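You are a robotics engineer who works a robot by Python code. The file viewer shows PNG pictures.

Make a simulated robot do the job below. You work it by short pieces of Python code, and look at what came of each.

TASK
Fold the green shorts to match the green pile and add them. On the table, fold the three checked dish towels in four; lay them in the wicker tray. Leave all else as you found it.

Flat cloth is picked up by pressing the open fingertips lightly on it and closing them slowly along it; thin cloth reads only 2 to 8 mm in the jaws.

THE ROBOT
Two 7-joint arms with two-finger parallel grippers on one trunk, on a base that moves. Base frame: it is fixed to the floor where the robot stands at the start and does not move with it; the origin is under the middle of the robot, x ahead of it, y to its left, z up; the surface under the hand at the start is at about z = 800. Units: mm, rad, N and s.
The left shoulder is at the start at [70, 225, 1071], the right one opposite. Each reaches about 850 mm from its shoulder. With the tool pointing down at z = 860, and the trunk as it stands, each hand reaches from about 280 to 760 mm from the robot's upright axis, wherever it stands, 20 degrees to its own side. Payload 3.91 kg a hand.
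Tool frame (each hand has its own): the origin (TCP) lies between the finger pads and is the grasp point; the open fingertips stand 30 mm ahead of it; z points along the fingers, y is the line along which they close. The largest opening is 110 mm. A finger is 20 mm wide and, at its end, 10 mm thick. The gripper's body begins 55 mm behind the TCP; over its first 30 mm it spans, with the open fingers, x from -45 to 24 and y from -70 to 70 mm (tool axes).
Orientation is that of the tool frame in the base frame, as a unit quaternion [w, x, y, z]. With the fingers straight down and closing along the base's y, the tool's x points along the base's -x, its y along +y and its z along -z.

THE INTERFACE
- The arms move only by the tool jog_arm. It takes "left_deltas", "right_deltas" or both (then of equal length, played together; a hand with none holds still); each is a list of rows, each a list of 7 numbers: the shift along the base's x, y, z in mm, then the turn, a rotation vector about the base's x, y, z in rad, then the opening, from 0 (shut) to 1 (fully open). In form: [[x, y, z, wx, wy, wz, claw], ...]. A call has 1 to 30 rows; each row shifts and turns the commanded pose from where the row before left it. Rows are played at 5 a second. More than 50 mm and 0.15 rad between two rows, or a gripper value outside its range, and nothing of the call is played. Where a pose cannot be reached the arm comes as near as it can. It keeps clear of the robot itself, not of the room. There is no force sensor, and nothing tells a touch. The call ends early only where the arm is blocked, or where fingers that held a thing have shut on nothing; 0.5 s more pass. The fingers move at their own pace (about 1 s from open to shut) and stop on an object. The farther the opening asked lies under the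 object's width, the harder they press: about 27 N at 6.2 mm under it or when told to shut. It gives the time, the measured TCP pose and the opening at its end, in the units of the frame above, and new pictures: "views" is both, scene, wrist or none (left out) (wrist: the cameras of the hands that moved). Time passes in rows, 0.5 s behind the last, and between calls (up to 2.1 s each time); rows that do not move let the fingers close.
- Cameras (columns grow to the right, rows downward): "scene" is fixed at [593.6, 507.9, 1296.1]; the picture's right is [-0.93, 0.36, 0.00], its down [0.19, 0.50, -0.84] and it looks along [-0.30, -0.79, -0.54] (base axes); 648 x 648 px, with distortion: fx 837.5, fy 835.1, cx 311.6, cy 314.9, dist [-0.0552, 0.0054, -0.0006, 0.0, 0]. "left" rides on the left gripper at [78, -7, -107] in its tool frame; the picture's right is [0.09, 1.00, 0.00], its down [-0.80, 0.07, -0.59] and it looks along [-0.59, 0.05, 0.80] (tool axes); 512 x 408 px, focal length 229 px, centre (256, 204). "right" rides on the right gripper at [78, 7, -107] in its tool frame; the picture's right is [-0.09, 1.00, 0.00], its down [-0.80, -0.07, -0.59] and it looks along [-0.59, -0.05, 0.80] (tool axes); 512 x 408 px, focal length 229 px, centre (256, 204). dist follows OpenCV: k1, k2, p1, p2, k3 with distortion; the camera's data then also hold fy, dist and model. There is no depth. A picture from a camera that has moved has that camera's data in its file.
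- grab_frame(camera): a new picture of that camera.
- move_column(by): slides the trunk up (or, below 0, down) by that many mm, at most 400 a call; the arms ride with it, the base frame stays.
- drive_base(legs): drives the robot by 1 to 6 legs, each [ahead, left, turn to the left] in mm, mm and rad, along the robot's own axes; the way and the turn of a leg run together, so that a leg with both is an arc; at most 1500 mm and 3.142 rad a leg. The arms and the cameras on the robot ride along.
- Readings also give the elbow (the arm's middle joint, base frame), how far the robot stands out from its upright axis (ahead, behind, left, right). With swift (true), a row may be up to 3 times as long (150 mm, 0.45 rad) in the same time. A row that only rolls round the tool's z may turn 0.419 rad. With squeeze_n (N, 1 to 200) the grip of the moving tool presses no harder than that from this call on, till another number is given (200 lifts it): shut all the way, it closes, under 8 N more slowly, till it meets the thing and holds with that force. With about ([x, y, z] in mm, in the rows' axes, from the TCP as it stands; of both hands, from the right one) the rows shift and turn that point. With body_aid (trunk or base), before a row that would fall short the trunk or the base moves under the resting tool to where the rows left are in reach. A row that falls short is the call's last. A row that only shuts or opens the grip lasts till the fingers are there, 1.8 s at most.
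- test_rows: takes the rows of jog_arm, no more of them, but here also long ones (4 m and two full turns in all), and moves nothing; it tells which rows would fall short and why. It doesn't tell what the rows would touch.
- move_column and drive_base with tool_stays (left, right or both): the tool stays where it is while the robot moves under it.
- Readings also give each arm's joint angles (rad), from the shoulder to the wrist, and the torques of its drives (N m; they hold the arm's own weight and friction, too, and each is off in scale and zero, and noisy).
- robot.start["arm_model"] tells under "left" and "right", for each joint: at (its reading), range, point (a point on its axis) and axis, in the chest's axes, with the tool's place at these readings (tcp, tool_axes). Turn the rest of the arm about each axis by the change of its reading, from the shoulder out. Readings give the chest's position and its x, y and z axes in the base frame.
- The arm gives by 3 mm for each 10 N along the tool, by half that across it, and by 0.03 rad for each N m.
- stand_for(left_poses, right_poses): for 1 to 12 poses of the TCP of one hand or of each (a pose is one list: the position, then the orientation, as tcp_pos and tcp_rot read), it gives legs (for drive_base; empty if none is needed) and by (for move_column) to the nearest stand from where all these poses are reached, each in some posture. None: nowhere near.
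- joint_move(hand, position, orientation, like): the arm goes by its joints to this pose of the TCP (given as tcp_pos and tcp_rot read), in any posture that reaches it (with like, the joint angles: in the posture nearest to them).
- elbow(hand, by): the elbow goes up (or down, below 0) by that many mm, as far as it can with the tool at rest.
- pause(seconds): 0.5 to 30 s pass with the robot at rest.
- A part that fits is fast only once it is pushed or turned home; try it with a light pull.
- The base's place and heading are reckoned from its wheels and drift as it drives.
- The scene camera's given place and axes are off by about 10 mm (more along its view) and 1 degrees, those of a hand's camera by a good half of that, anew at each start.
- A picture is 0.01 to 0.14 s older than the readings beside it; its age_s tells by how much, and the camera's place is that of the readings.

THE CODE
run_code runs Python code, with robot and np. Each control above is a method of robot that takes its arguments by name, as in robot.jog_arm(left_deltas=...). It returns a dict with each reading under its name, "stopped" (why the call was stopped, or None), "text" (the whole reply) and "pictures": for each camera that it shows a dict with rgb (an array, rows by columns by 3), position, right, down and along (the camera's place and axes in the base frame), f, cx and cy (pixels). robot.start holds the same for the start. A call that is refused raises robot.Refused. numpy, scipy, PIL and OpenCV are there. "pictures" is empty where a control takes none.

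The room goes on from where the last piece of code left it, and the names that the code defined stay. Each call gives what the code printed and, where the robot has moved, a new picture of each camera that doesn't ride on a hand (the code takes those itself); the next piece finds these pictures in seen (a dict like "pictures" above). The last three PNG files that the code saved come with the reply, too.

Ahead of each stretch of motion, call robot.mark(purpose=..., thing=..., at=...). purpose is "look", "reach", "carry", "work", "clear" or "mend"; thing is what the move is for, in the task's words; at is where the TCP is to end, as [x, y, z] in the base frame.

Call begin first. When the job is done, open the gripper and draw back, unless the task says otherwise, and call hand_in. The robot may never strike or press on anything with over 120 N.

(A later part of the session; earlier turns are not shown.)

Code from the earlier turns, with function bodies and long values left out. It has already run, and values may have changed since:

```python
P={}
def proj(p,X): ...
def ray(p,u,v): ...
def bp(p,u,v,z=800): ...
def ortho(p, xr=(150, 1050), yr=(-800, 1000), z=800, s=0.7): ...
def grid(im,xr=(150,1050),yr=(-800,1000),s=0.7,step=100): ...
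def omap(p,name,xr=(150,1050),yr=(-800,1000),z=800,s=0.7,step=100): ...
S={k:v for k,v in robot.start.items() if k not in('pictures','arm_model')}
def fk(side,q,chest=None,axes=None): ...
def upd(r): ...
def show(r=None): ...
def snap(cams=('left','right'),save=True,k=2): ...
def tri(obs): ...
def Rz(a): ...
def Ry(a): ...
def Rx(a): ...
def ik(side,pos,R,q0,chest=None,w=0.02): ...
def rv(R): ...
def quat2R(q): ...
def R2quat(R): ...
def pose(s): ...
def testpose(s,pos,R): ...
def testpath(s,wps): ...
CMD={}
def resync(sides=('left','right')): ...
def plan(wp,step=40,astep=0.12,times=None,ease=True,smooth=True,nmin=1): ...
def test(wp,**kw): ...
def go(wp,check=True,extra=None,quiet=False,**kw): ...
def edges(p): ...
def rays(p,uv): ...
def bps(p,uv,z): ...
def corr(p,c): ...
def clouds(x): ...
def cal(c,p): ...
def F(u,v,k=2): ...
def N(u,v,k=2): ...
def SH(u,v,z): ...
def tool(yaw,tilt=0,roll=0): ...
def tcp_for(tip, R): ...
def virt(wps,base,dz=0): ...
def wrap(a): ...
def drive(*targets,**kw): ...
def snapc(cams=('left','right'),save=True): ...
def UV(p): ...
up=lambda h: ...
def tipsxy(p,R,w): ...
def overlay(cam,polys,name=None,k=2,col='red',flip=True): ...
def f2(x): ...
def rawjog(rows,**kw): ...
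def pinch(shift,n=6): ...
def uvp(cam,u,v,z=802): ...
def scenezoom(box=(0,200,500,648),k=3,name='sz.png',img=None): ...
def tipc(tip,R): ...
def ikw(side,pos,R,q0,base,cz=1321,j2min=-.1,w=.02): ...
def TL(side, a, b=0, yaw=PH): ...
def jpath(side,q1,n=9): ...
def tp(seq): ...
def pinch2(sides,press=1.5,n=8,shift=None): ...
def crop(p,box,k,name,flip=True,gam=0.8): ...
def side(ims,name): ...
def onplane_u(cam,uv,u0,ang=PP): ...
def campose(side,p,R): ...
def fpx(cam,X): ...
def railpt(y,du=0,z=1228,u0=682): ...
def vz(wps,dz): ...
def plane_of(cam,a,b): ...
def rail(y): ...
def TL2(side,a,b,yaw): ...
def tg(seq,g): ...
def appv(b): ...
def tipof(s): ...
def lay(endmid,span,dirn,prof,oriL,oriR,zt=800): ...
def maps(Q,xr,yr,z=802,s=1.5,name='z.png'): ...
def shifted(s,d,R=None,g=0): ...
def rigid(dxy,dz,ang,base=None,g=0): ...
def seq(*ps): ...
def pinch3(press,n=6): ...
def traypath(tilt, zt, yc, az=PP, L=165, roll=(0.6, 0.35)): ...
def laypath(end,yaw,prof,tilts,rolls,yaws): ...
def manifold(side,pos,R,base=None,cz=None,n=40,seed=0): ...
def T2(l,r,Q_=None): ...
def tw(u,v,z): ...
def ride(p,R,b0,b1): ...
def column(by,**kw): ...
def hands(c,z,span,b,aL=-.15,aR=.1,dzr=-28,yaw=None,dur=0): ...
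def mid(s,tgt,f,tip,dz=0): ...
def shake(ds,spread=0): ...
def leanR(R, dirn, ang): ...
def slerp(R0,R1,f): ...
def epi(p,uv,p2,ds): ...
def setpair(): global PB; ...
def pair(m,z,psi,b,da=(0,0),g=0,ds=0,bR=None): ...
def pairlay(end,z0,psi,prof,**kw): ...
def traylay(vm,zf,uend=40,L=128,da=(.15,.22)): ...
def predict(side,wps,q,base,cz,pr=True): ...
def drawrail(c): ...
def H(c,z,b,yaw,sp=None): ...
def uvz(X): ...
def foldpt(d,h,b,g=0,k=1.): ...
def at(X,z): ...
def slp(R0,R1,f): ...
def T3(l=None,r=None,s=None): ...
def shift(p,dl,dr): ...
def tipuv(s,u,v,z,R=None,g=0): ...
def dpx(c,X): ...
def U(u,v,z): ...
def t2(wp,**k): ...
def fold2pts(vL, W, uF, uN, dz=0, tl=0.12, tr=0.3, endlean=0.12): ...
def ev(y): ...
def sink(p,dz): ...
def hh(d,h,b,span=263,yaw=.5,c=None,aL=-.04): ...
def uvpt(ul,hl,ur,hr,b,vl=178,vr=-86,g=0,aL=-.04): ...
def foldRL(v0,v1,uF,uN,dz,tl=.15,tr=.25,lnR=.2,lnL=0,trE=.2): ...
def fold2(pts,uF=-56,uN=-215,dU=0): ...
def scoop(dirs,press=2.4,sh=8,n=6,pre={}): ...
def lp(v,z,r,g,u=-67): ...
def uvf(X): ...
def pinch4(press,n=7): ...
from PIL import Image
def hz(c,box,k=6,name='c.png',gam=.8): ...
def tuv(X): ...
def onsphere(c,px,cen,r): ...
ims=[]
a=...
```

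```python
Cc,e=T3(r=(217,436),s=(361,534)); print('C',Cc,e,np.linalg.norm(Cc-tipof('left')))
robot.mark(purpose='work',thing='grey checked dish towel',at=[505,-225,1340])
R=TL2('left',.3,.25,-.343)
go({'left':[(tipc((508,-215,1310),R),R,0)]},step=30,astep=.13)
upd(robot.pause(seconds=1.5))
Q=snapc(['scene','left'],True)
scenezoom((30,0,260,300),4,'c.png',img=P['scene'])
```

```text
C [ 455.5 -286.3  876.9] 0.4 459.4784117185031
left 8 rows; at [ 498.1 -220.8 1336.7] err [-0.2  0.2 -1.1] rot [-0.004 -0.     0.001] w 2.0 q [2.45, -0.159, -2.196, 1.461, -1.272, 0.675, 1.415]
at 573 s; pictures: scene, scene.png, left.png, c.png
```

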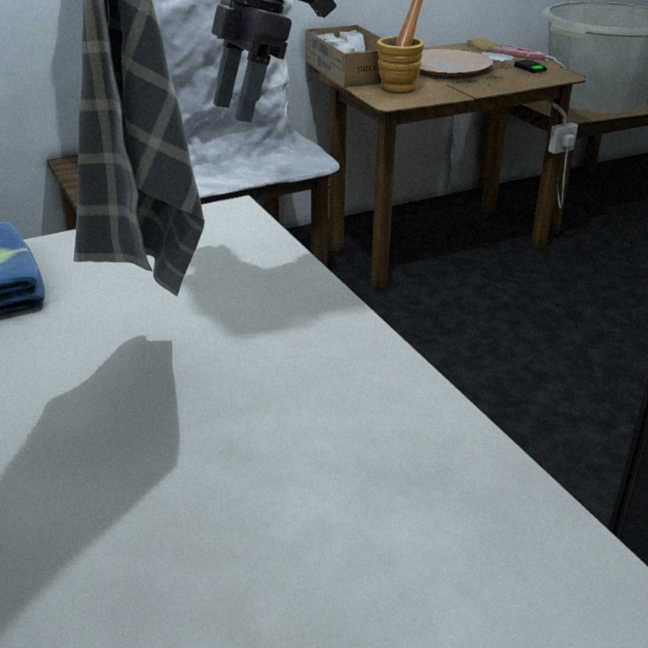

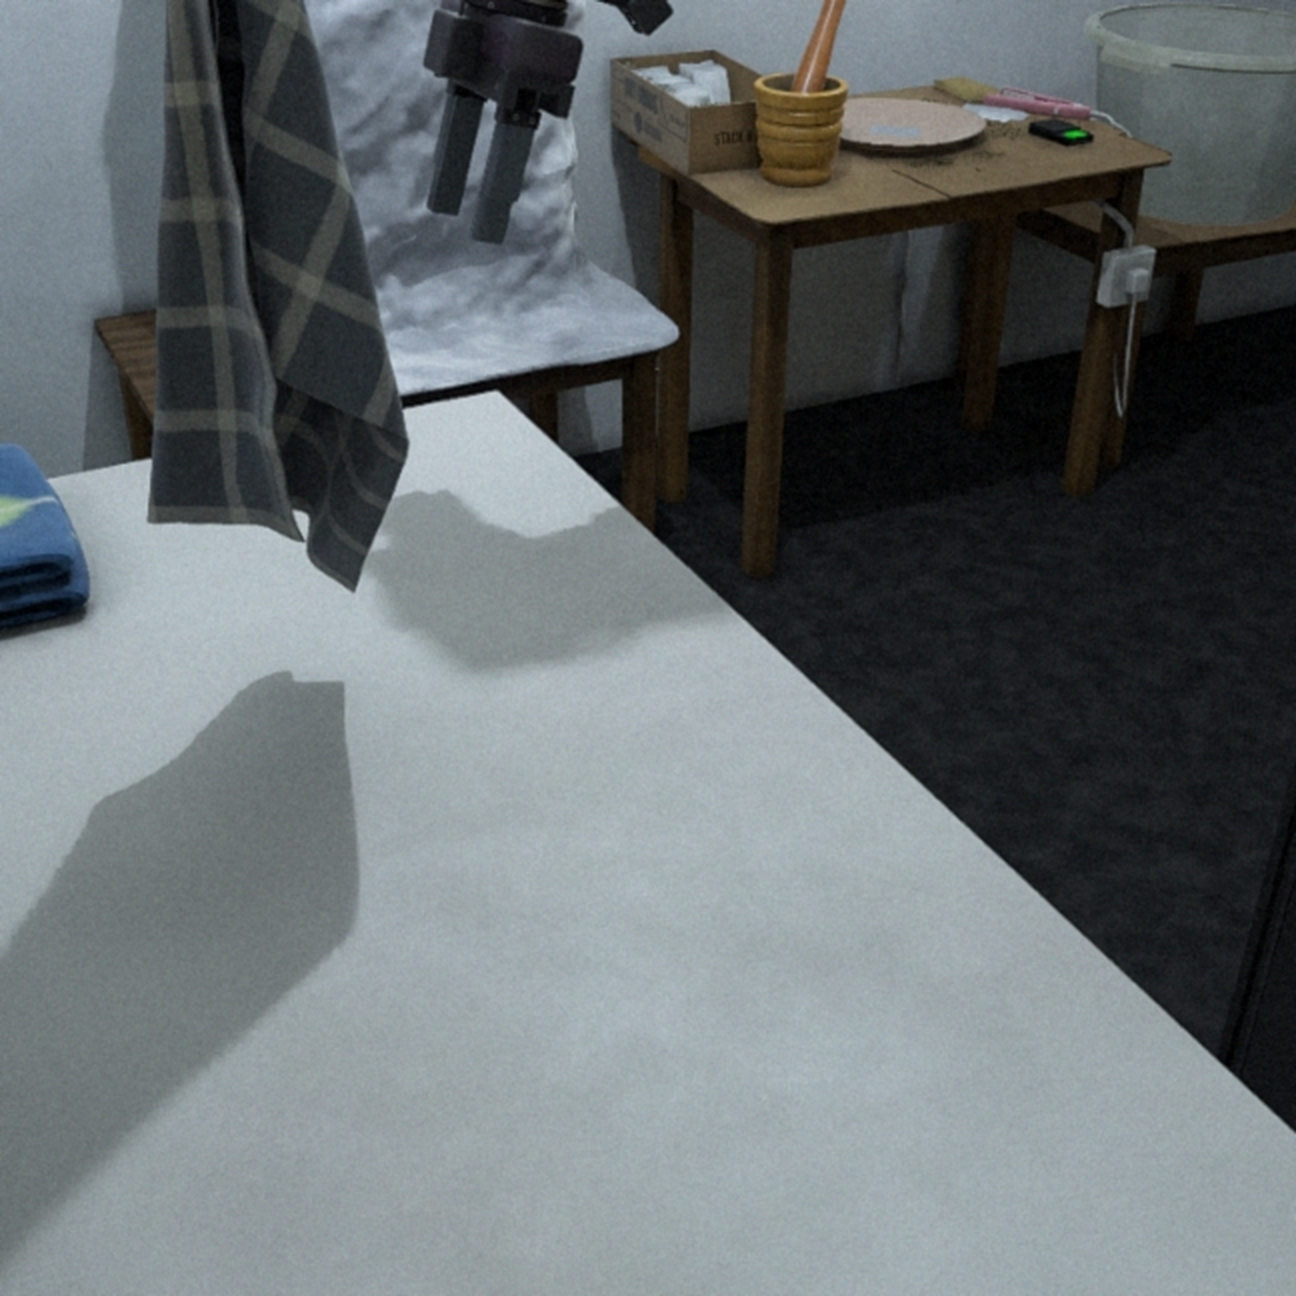

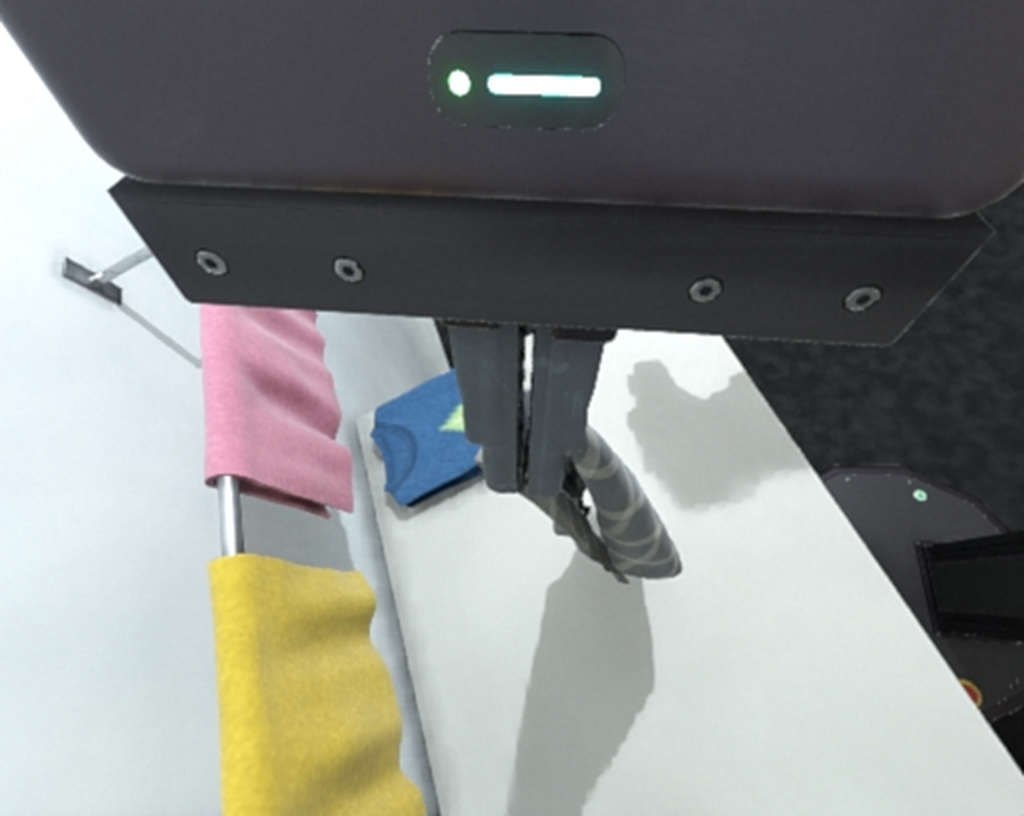

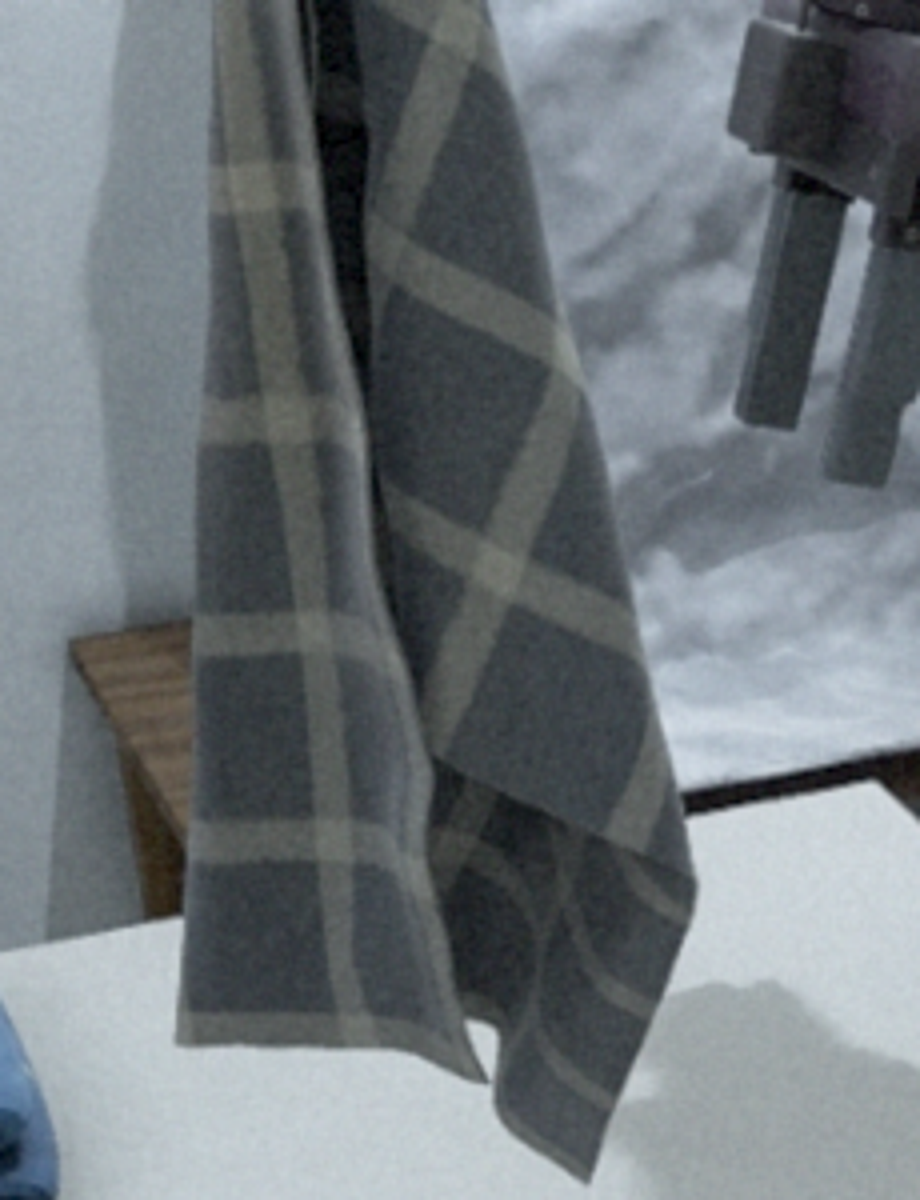

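```python
R0=CMD['left'][1]; RD1=TL2('left',-.2,.6,-.2)
pts=[((512,-170,1245),.35),((520,-80,1160),.75),((528,20,1092),1)]
wp={'left':[(tipc(p,slp(R0,RD1,f)),slp(R0,RD1,f),0) for p,f in pts]}
print(t2(wp))
robot.mark(purpose='work',thing='grey checked dish towel',at=wp['left'][-1][0].tolist())
go(wp,step=28,astep=.1)
Q=snapc(['scene','left'],True); print(S['left_elbow'])
```

```text
ok
left 14 rows; at [ 512.    30.7 1116.3] err [-0.9  1.6  0. ] rot [-0.005 -0.002 -0.005] w 2.0 q [1.71, 1.396, -2.147, 2.295, -0.604, -0.579, 0.651]
[315.0, 387.0, 1430.0]
at 577 s; pictures: scene, scene.png, left.png
```

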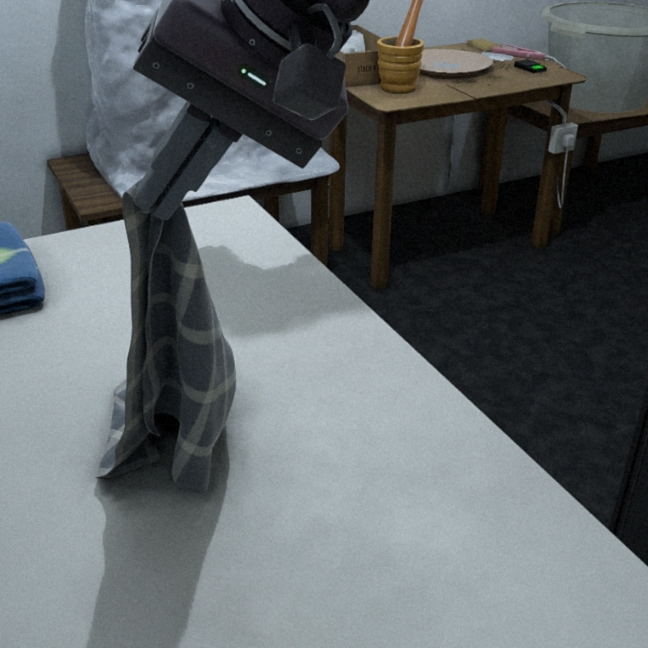

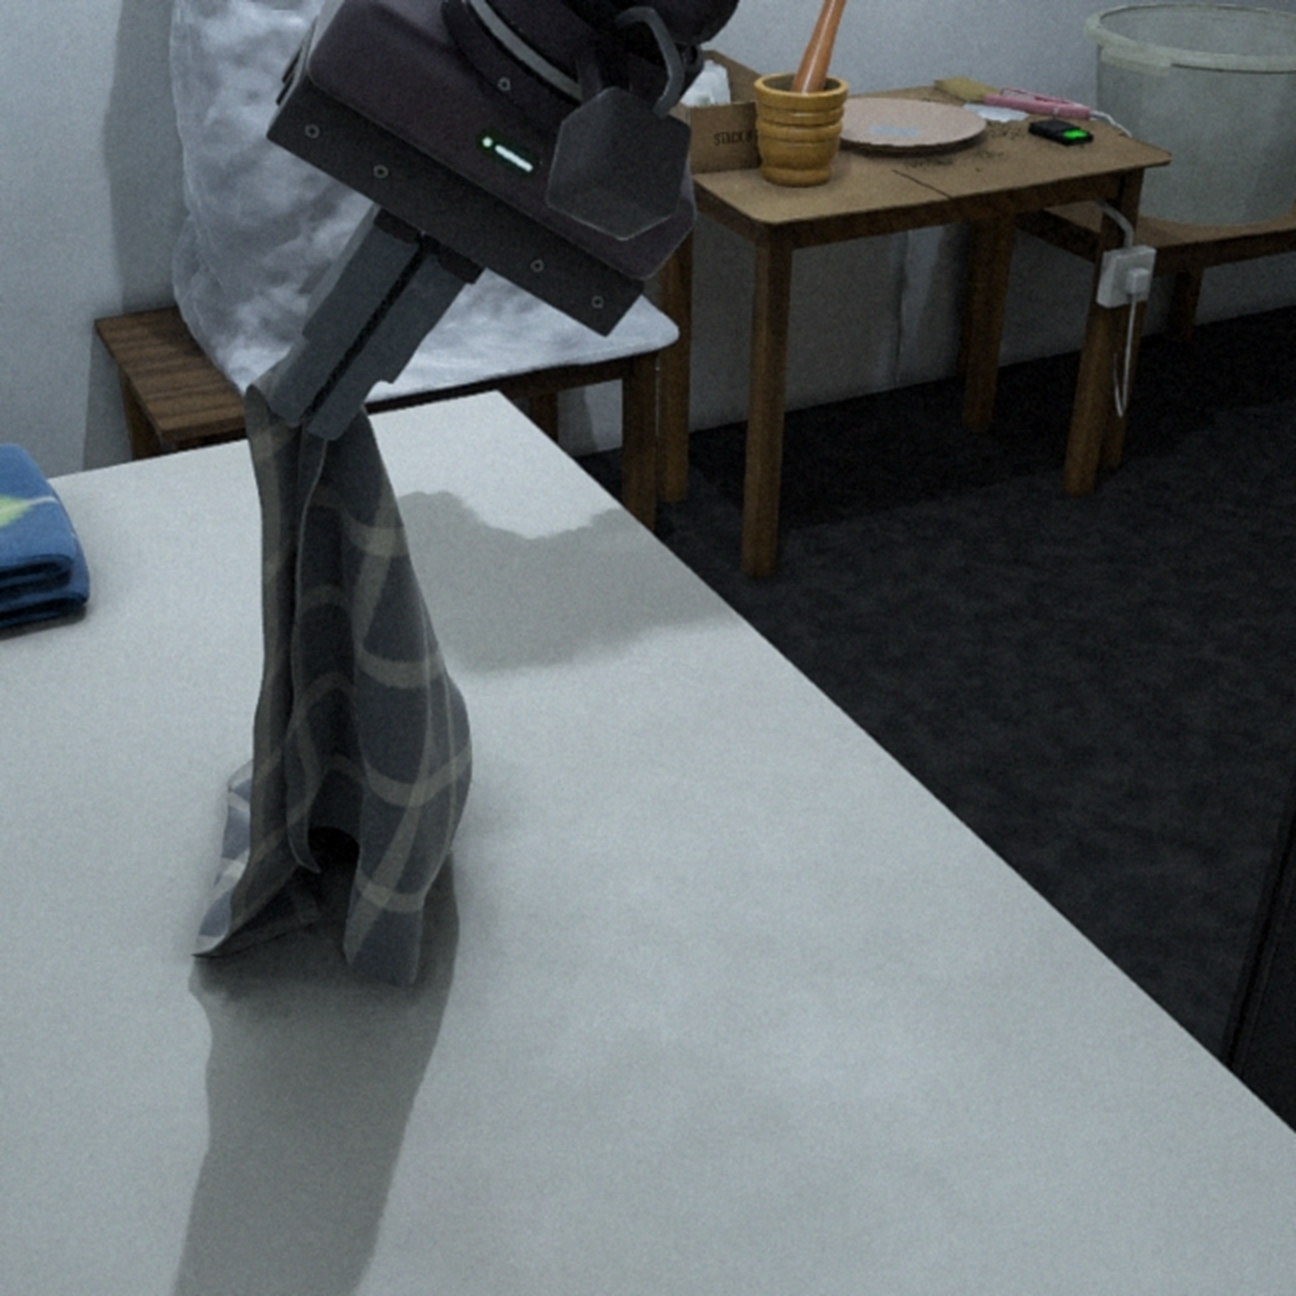

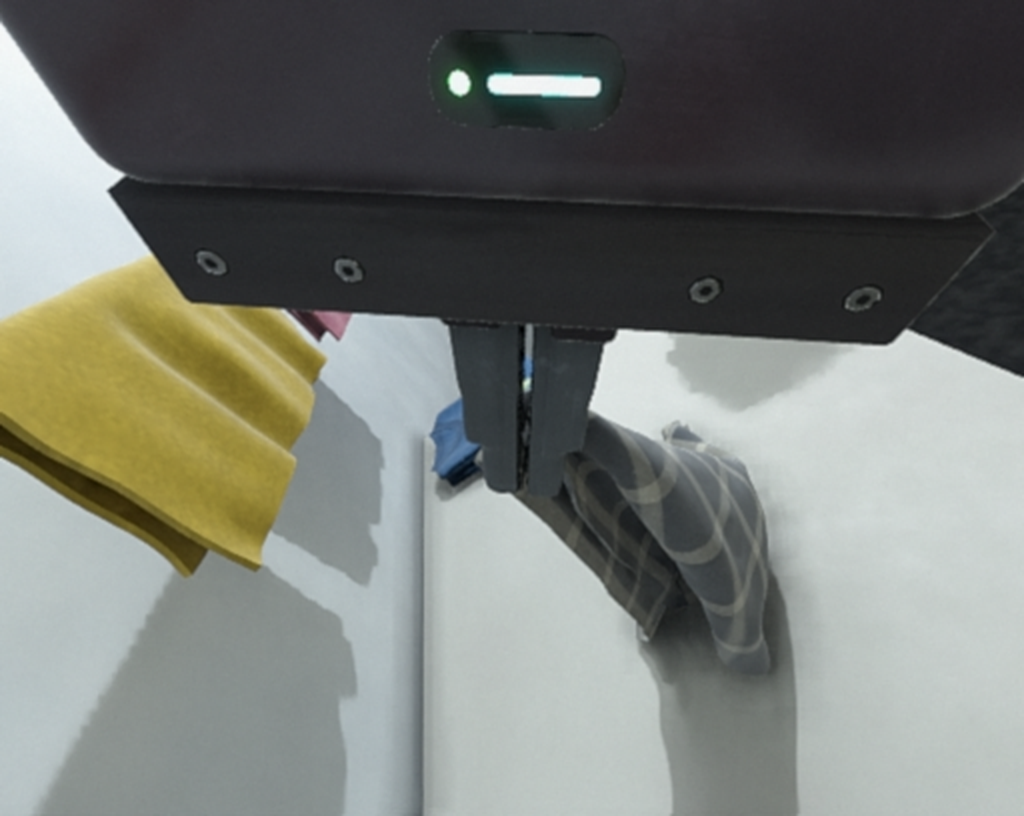

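```python
Q=snapc(['scene','left'],False)
scenezoom((80,180,260,510),4,'c.png',img=P['scene'])
crop(P['left'],(540,400,800,690),4,'d.png',gam=.5)
```

```text
at 577 s; pictures: c.png, d.png
```

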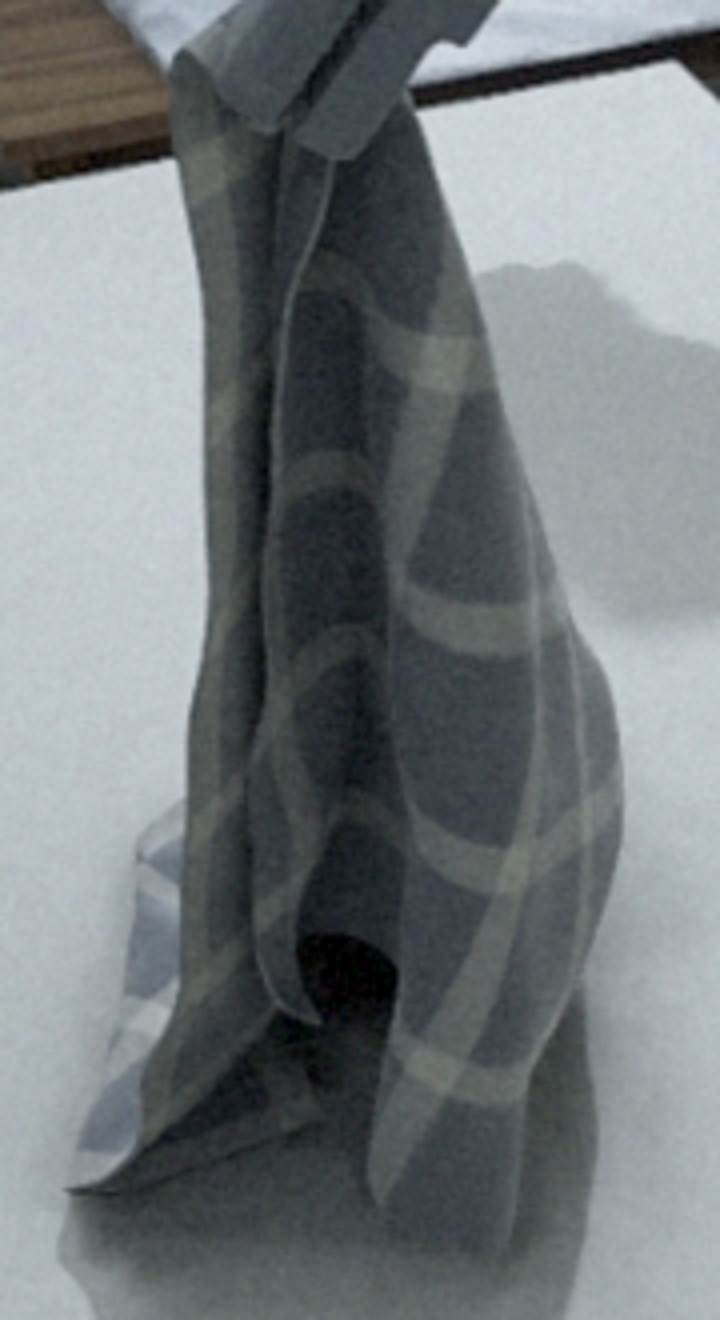

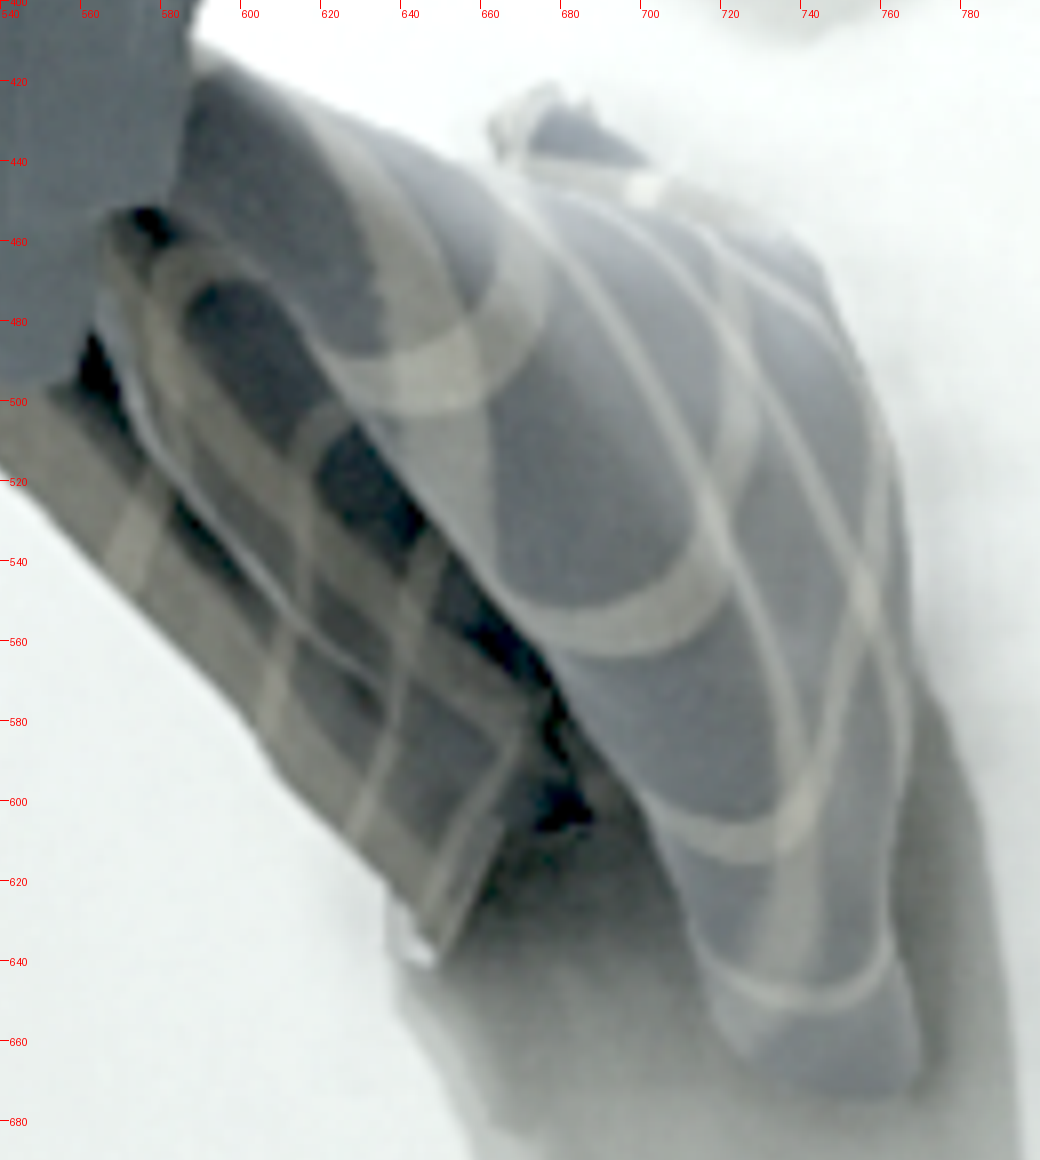

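```python
print('B',T3(l=(678,600),s=(319,872)),'vertex',T3(l=(748,674),s=(385,980)),'Dfold',T3(l=(646,640),s=(196,955)))
for px in [(680,425),(742,462),(765,520),(780,600)]: print(px,bp(Q['left'],*F(*px),z=810).round(0))
RP=tool(.9,.25)
wp={'right':[((400,-370,985),slp(CMD['right'][1],RP,.5),.45),(tipc((490,-205,915),RP),RP,.45)]}
print(t2(wp))
```

```text
B (array([534. , -45.9, 855.2]), 4.9) vertex (array([516.5,   0.7, 828.2]), 1.7) Dfold (array([582.9, -51.7, 815.6]), 2.8)
(680, 425) [ 471. -256.  810.]
(742, 462) [ 441. -174.  810.]
(765, 520) [ 453. -109.  810.]
(780, 600) [476. -45. 810.]
ok
at 577 s; pictures: scene
```

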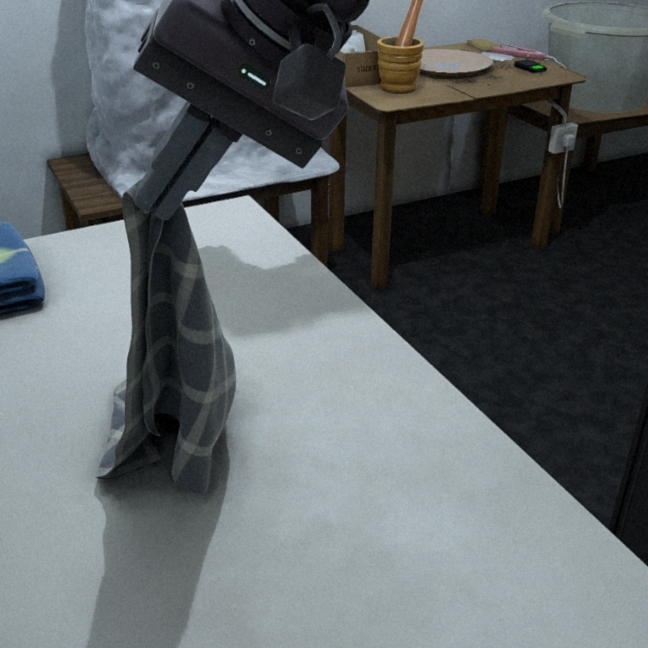

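```python
wp={'right':[((385,-410,975),slp(CMD['right'][1],RP,.5),.45),(tipc((468,-262,890),RP),RP,.45)]}
robot.mark(purpose='reach',thing='grey checked dish towel',at=[470,-245,832])
go(wp,step=40)
Q=snapc(['scene','left','right'],True)
```

```text
right 9 rows; at [ 463.3 -267.2  919.3] err [-0.1  0.6  0.2] rot [ 0.003  0.002 -0.001] w 49.0 q [1.339, 0.33, -2.128, 1.326, -0.66, -0.019, 1.36]
at 580 s; pictures: scene, scene.png, left.png, right.png
```

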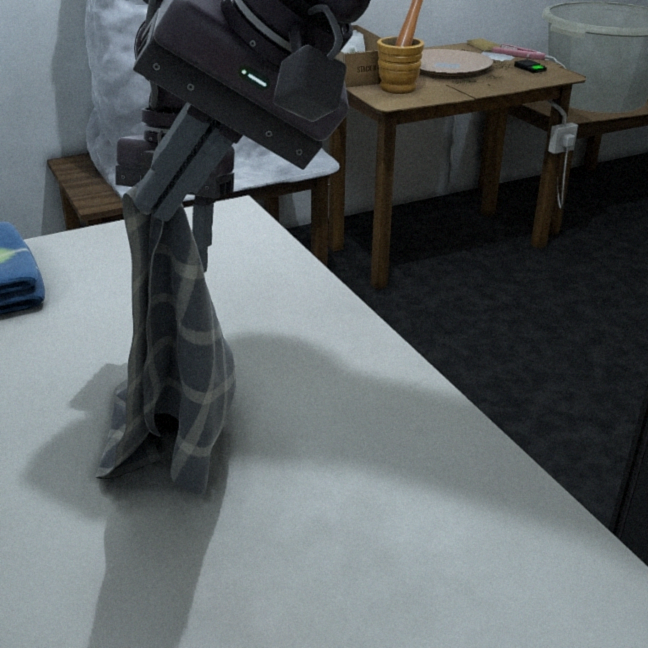

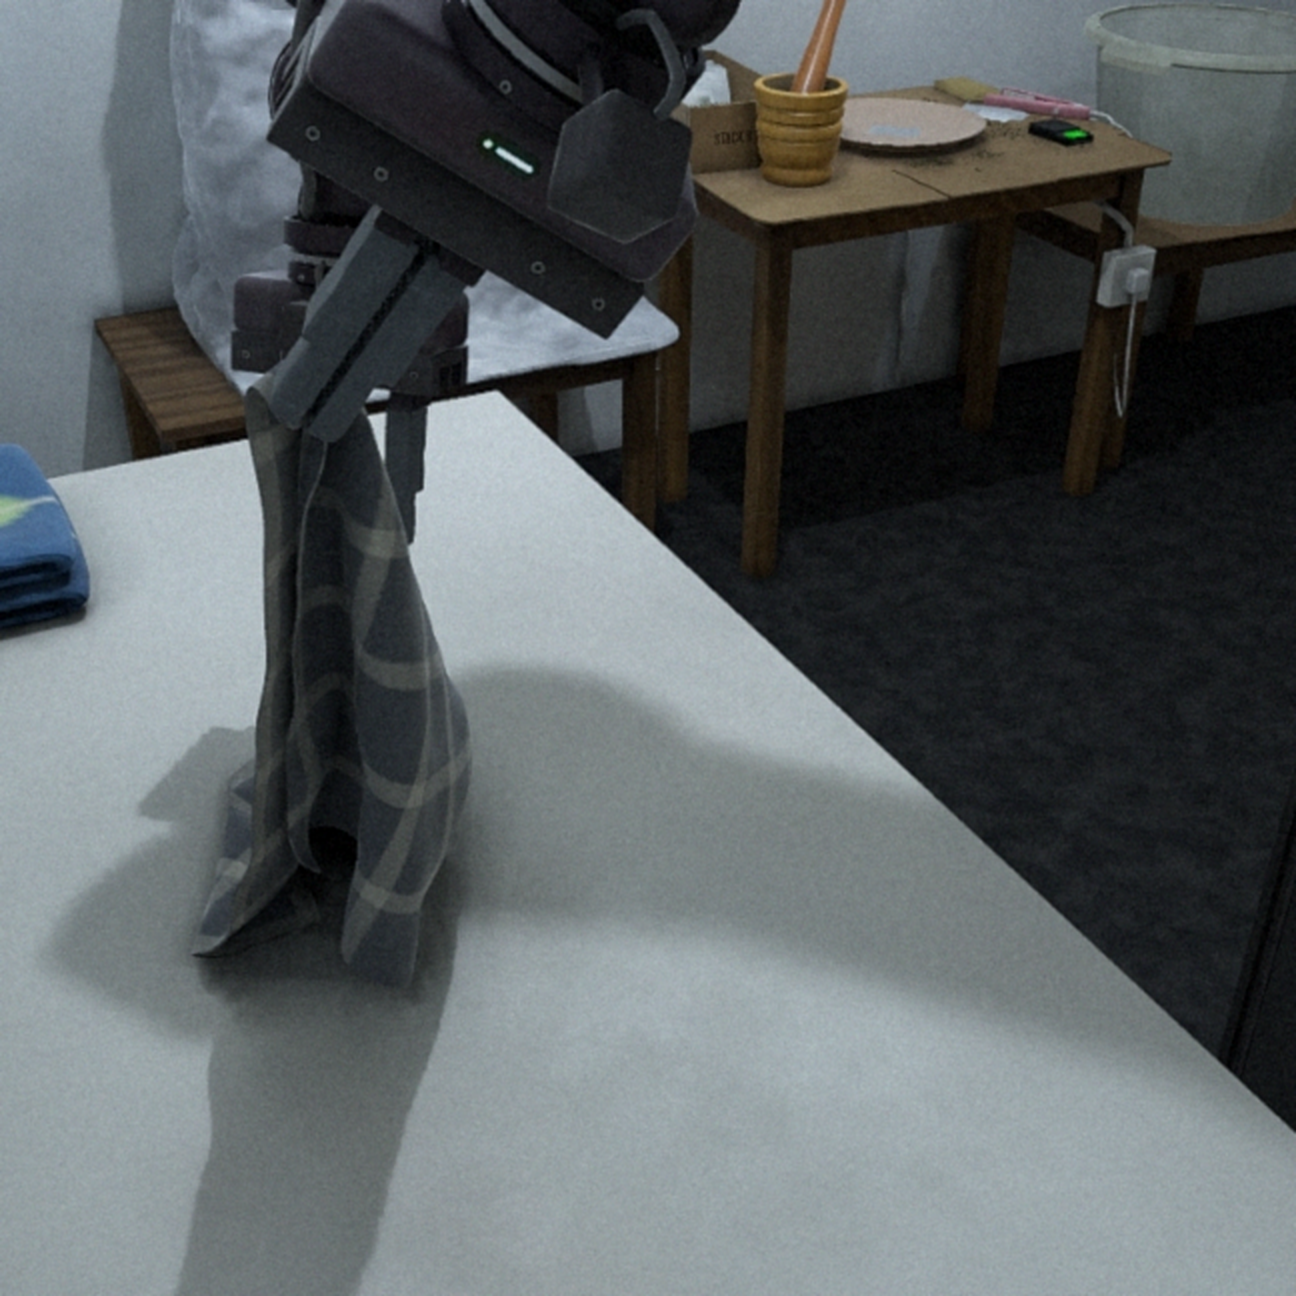

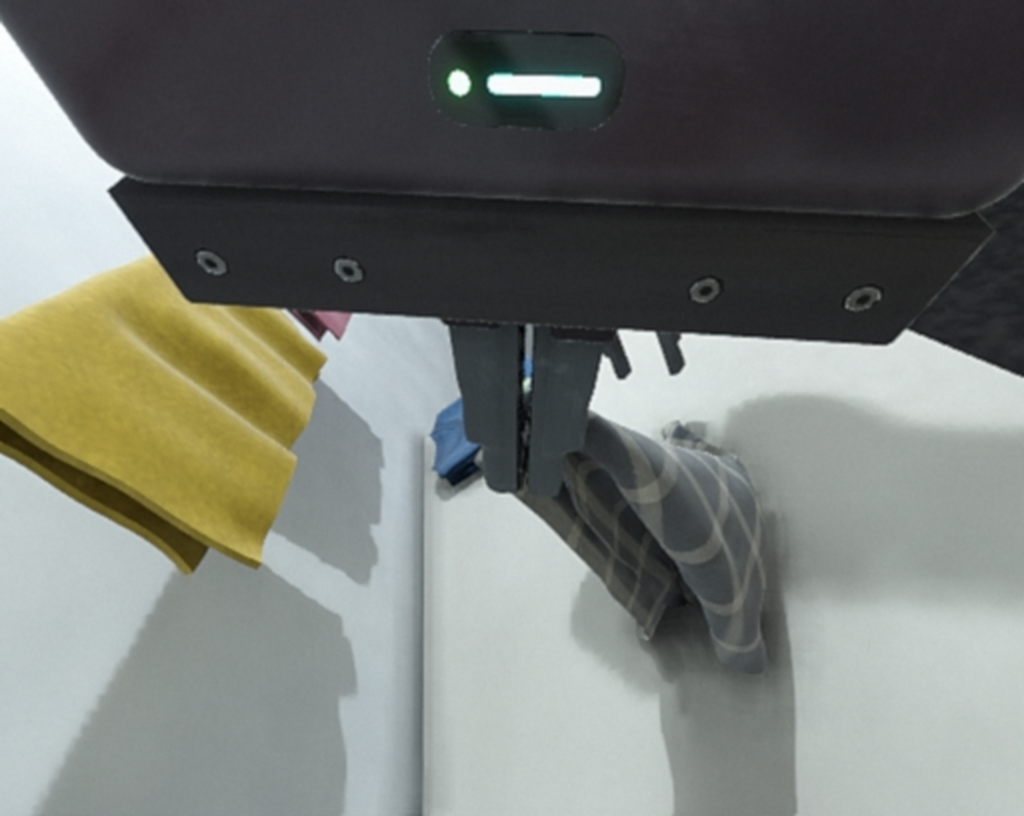

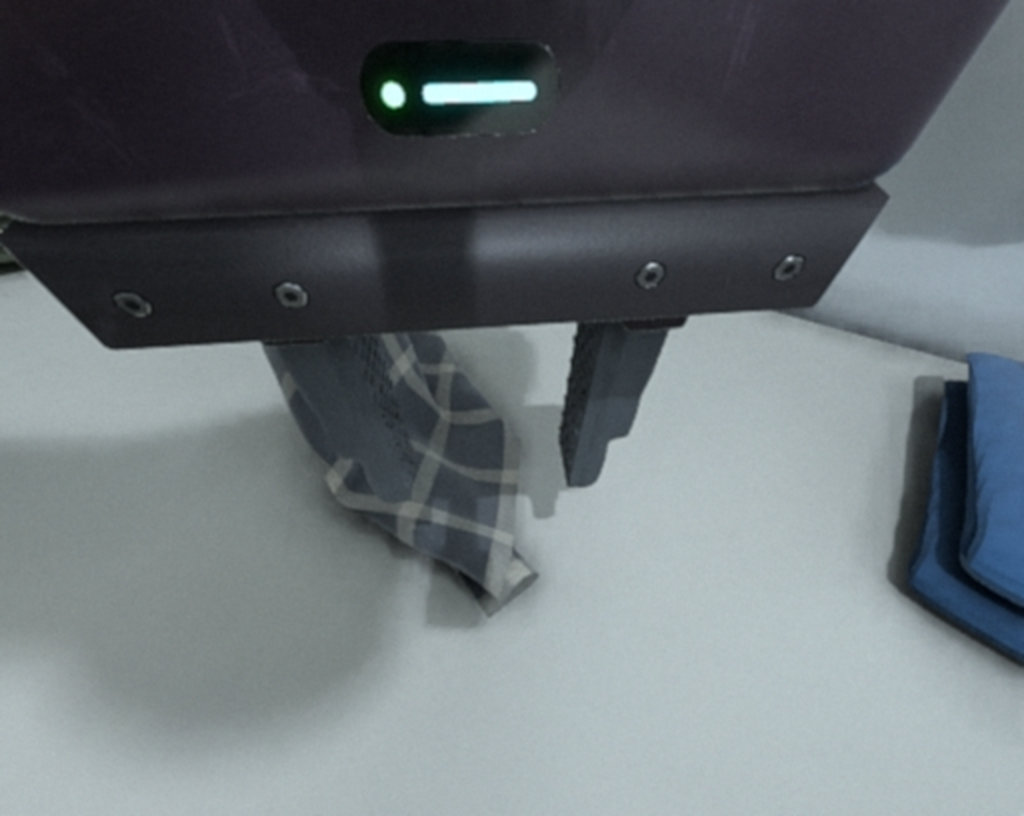

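```python
for px,z in [((500,598),812),((537,575),805),((490,615),803),((460,570),804),((513,540),818),((410,515),815),((510,477),820),((440,420),825)]: print(px,bp(Q['right'],*F(*px),z=z).round(0))
RP2=tool(1.25,.12)
tip=np.array([476,-232,802.5])
wp={'right':[(tipc(tip+[-3,-8,40],slp(RP,RP2,.7)),slp(RP,RP2,.7),.45),(tipc(tip,RP2),RP2,.45)]}
print(t2(wp))
```

```text
(500, 598) [ 466. -265.  812.]
(537, 575) [ 489. -266.  805.]
(490, 615) [ 461. -264.  803.]
(460, 570) [ 465. -238.  804.]
(513, 540) [ 488. -251.  818.]
(410, 515) [ 463. -202.  815.]
(510, 477) [ 513. -223.  820.]
(440, 420) [ 512. -164.  825.]
ok
at 580 s; pictures: scene
```

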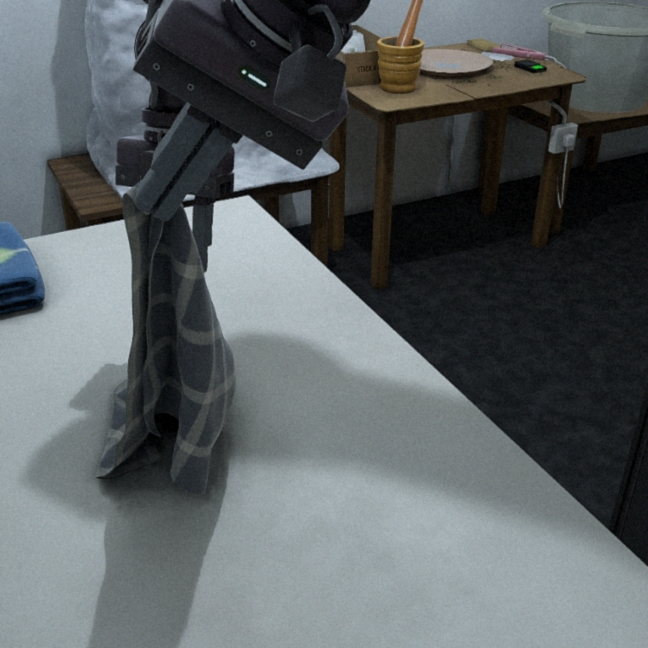

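```python
tip=np.array([479,-245,802.3])
wp={'right':[(tipc(tip+[-3,-5,40],slp(RP,RP2,.7)),slp(RP,RP2,.7),.45),(tipc(tip,RP2),RP2,.45)]}
go(wp,step=26)
pinch3({'right':1.0},n=6)
Q=snapc(['right'],True)
```

```text
right 5 rows; at [ 478.  -247.8  832.7] err [0.1 0.6 0.6] rot [ 0.004  0.005 -0.005] w 49.0 q [1.114, -0.031, -2.211, 0.716, -0.721, 0.182, 0.948]
right at [ 478.7 -247.4  832.2] err [0.8 1.  1.1] w 3.5 stopped None
at 586 s; pictures: scene, right.png
```

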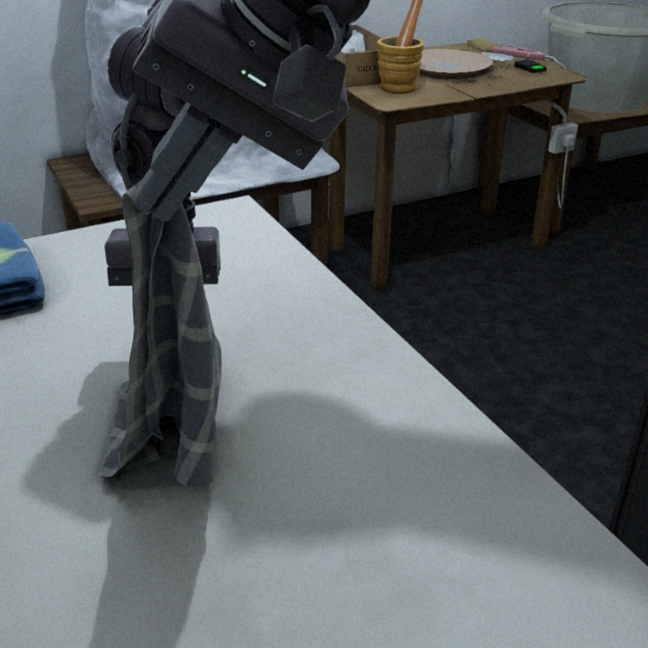

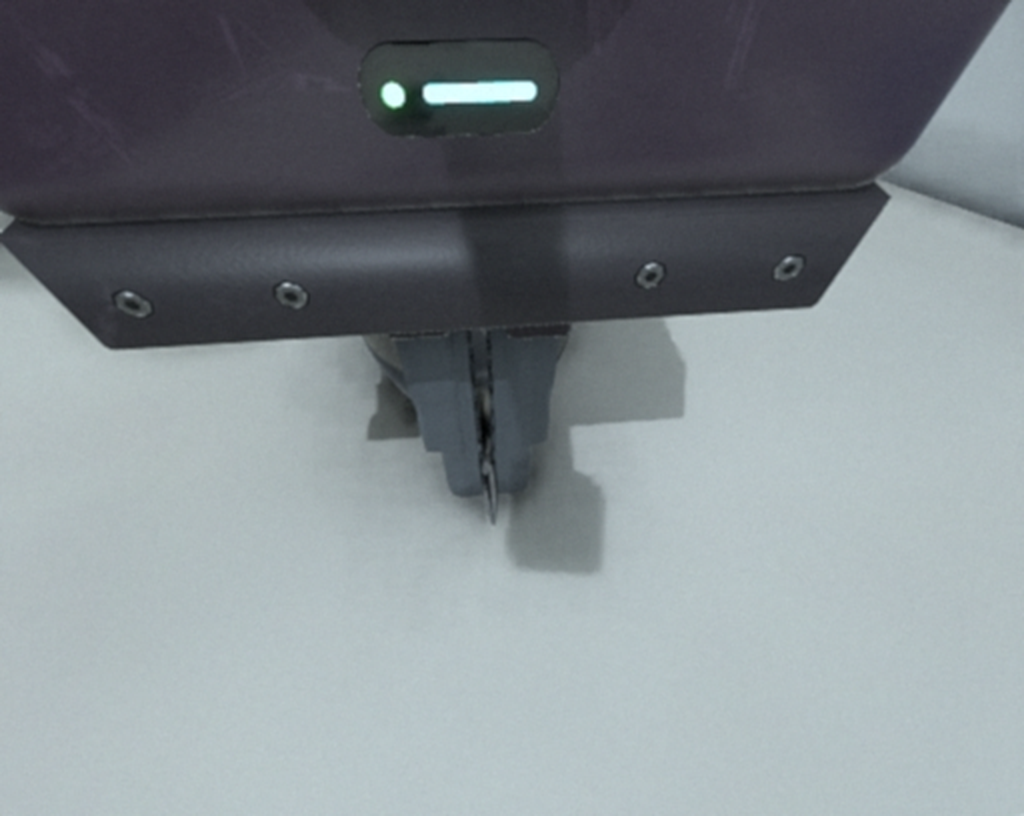

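```python
RLd=TL2('left',-.3,.5,0.); RRd=TL2('right',.25,.35,-.15)
R0l,R0r=CMD['left'][1],CMD['right'][1]
def pt(s,tip,R): return (tipc(tip,R),R,0)
wp={'left':[pt('left',(520,60,1092),slp(R0l,RLd,.35)),pt('left',(505,125,1085),slp(R0l,RLd,.75)),pt('left',(495,160,1075),RLd)],
    'right':[pt('right',(476,-245,880),slp(R0r,RRd,.3)),pt('right',(470,-240,990),slp(R0r,RRd,.7)),pt('right',(465,-236,1065),RRd)]}
for i in range(3): print(np.linalg.norm(wp['left'][i][0]+30*wp['left'][i][1][:,2]-wp['right'][i][0]-30*wp['right'][i][1][:,2]))
print(t2(wp))
robot.mark(purpose='work',thing='grey checked dish towel',at=wp['right'][-1][0].tolist())
go(wp,step=30)
Q=snapc(['scene','left','right'],True); print(S['left_elbow'])
```

```text
374.0387680441695
378.78093933037337
397.2606197447716
ok
left 10 rows; at [ 480.5  169.9 1099.9] err [-0.8  1.  -0.3] rot [-0.003 -0.005 -0.001] w 2.0 q [1.662, 1.97, -2.117, 2.302, -0.623, -0.3, 0.344]
right 10 rows; at [ 453.3 -240.9 1093.4] err [-0.7  0.9  1.1] rot [-0.002  0.008  0.   ] w 3.5 q [1.681, 0.546, -2.028, 1.894, -0.78, -0.225, 1.038]
[152.0, 433.0, 1412.0]
at 590 s; pictures: scene, scene.png, left.png, right.png
```

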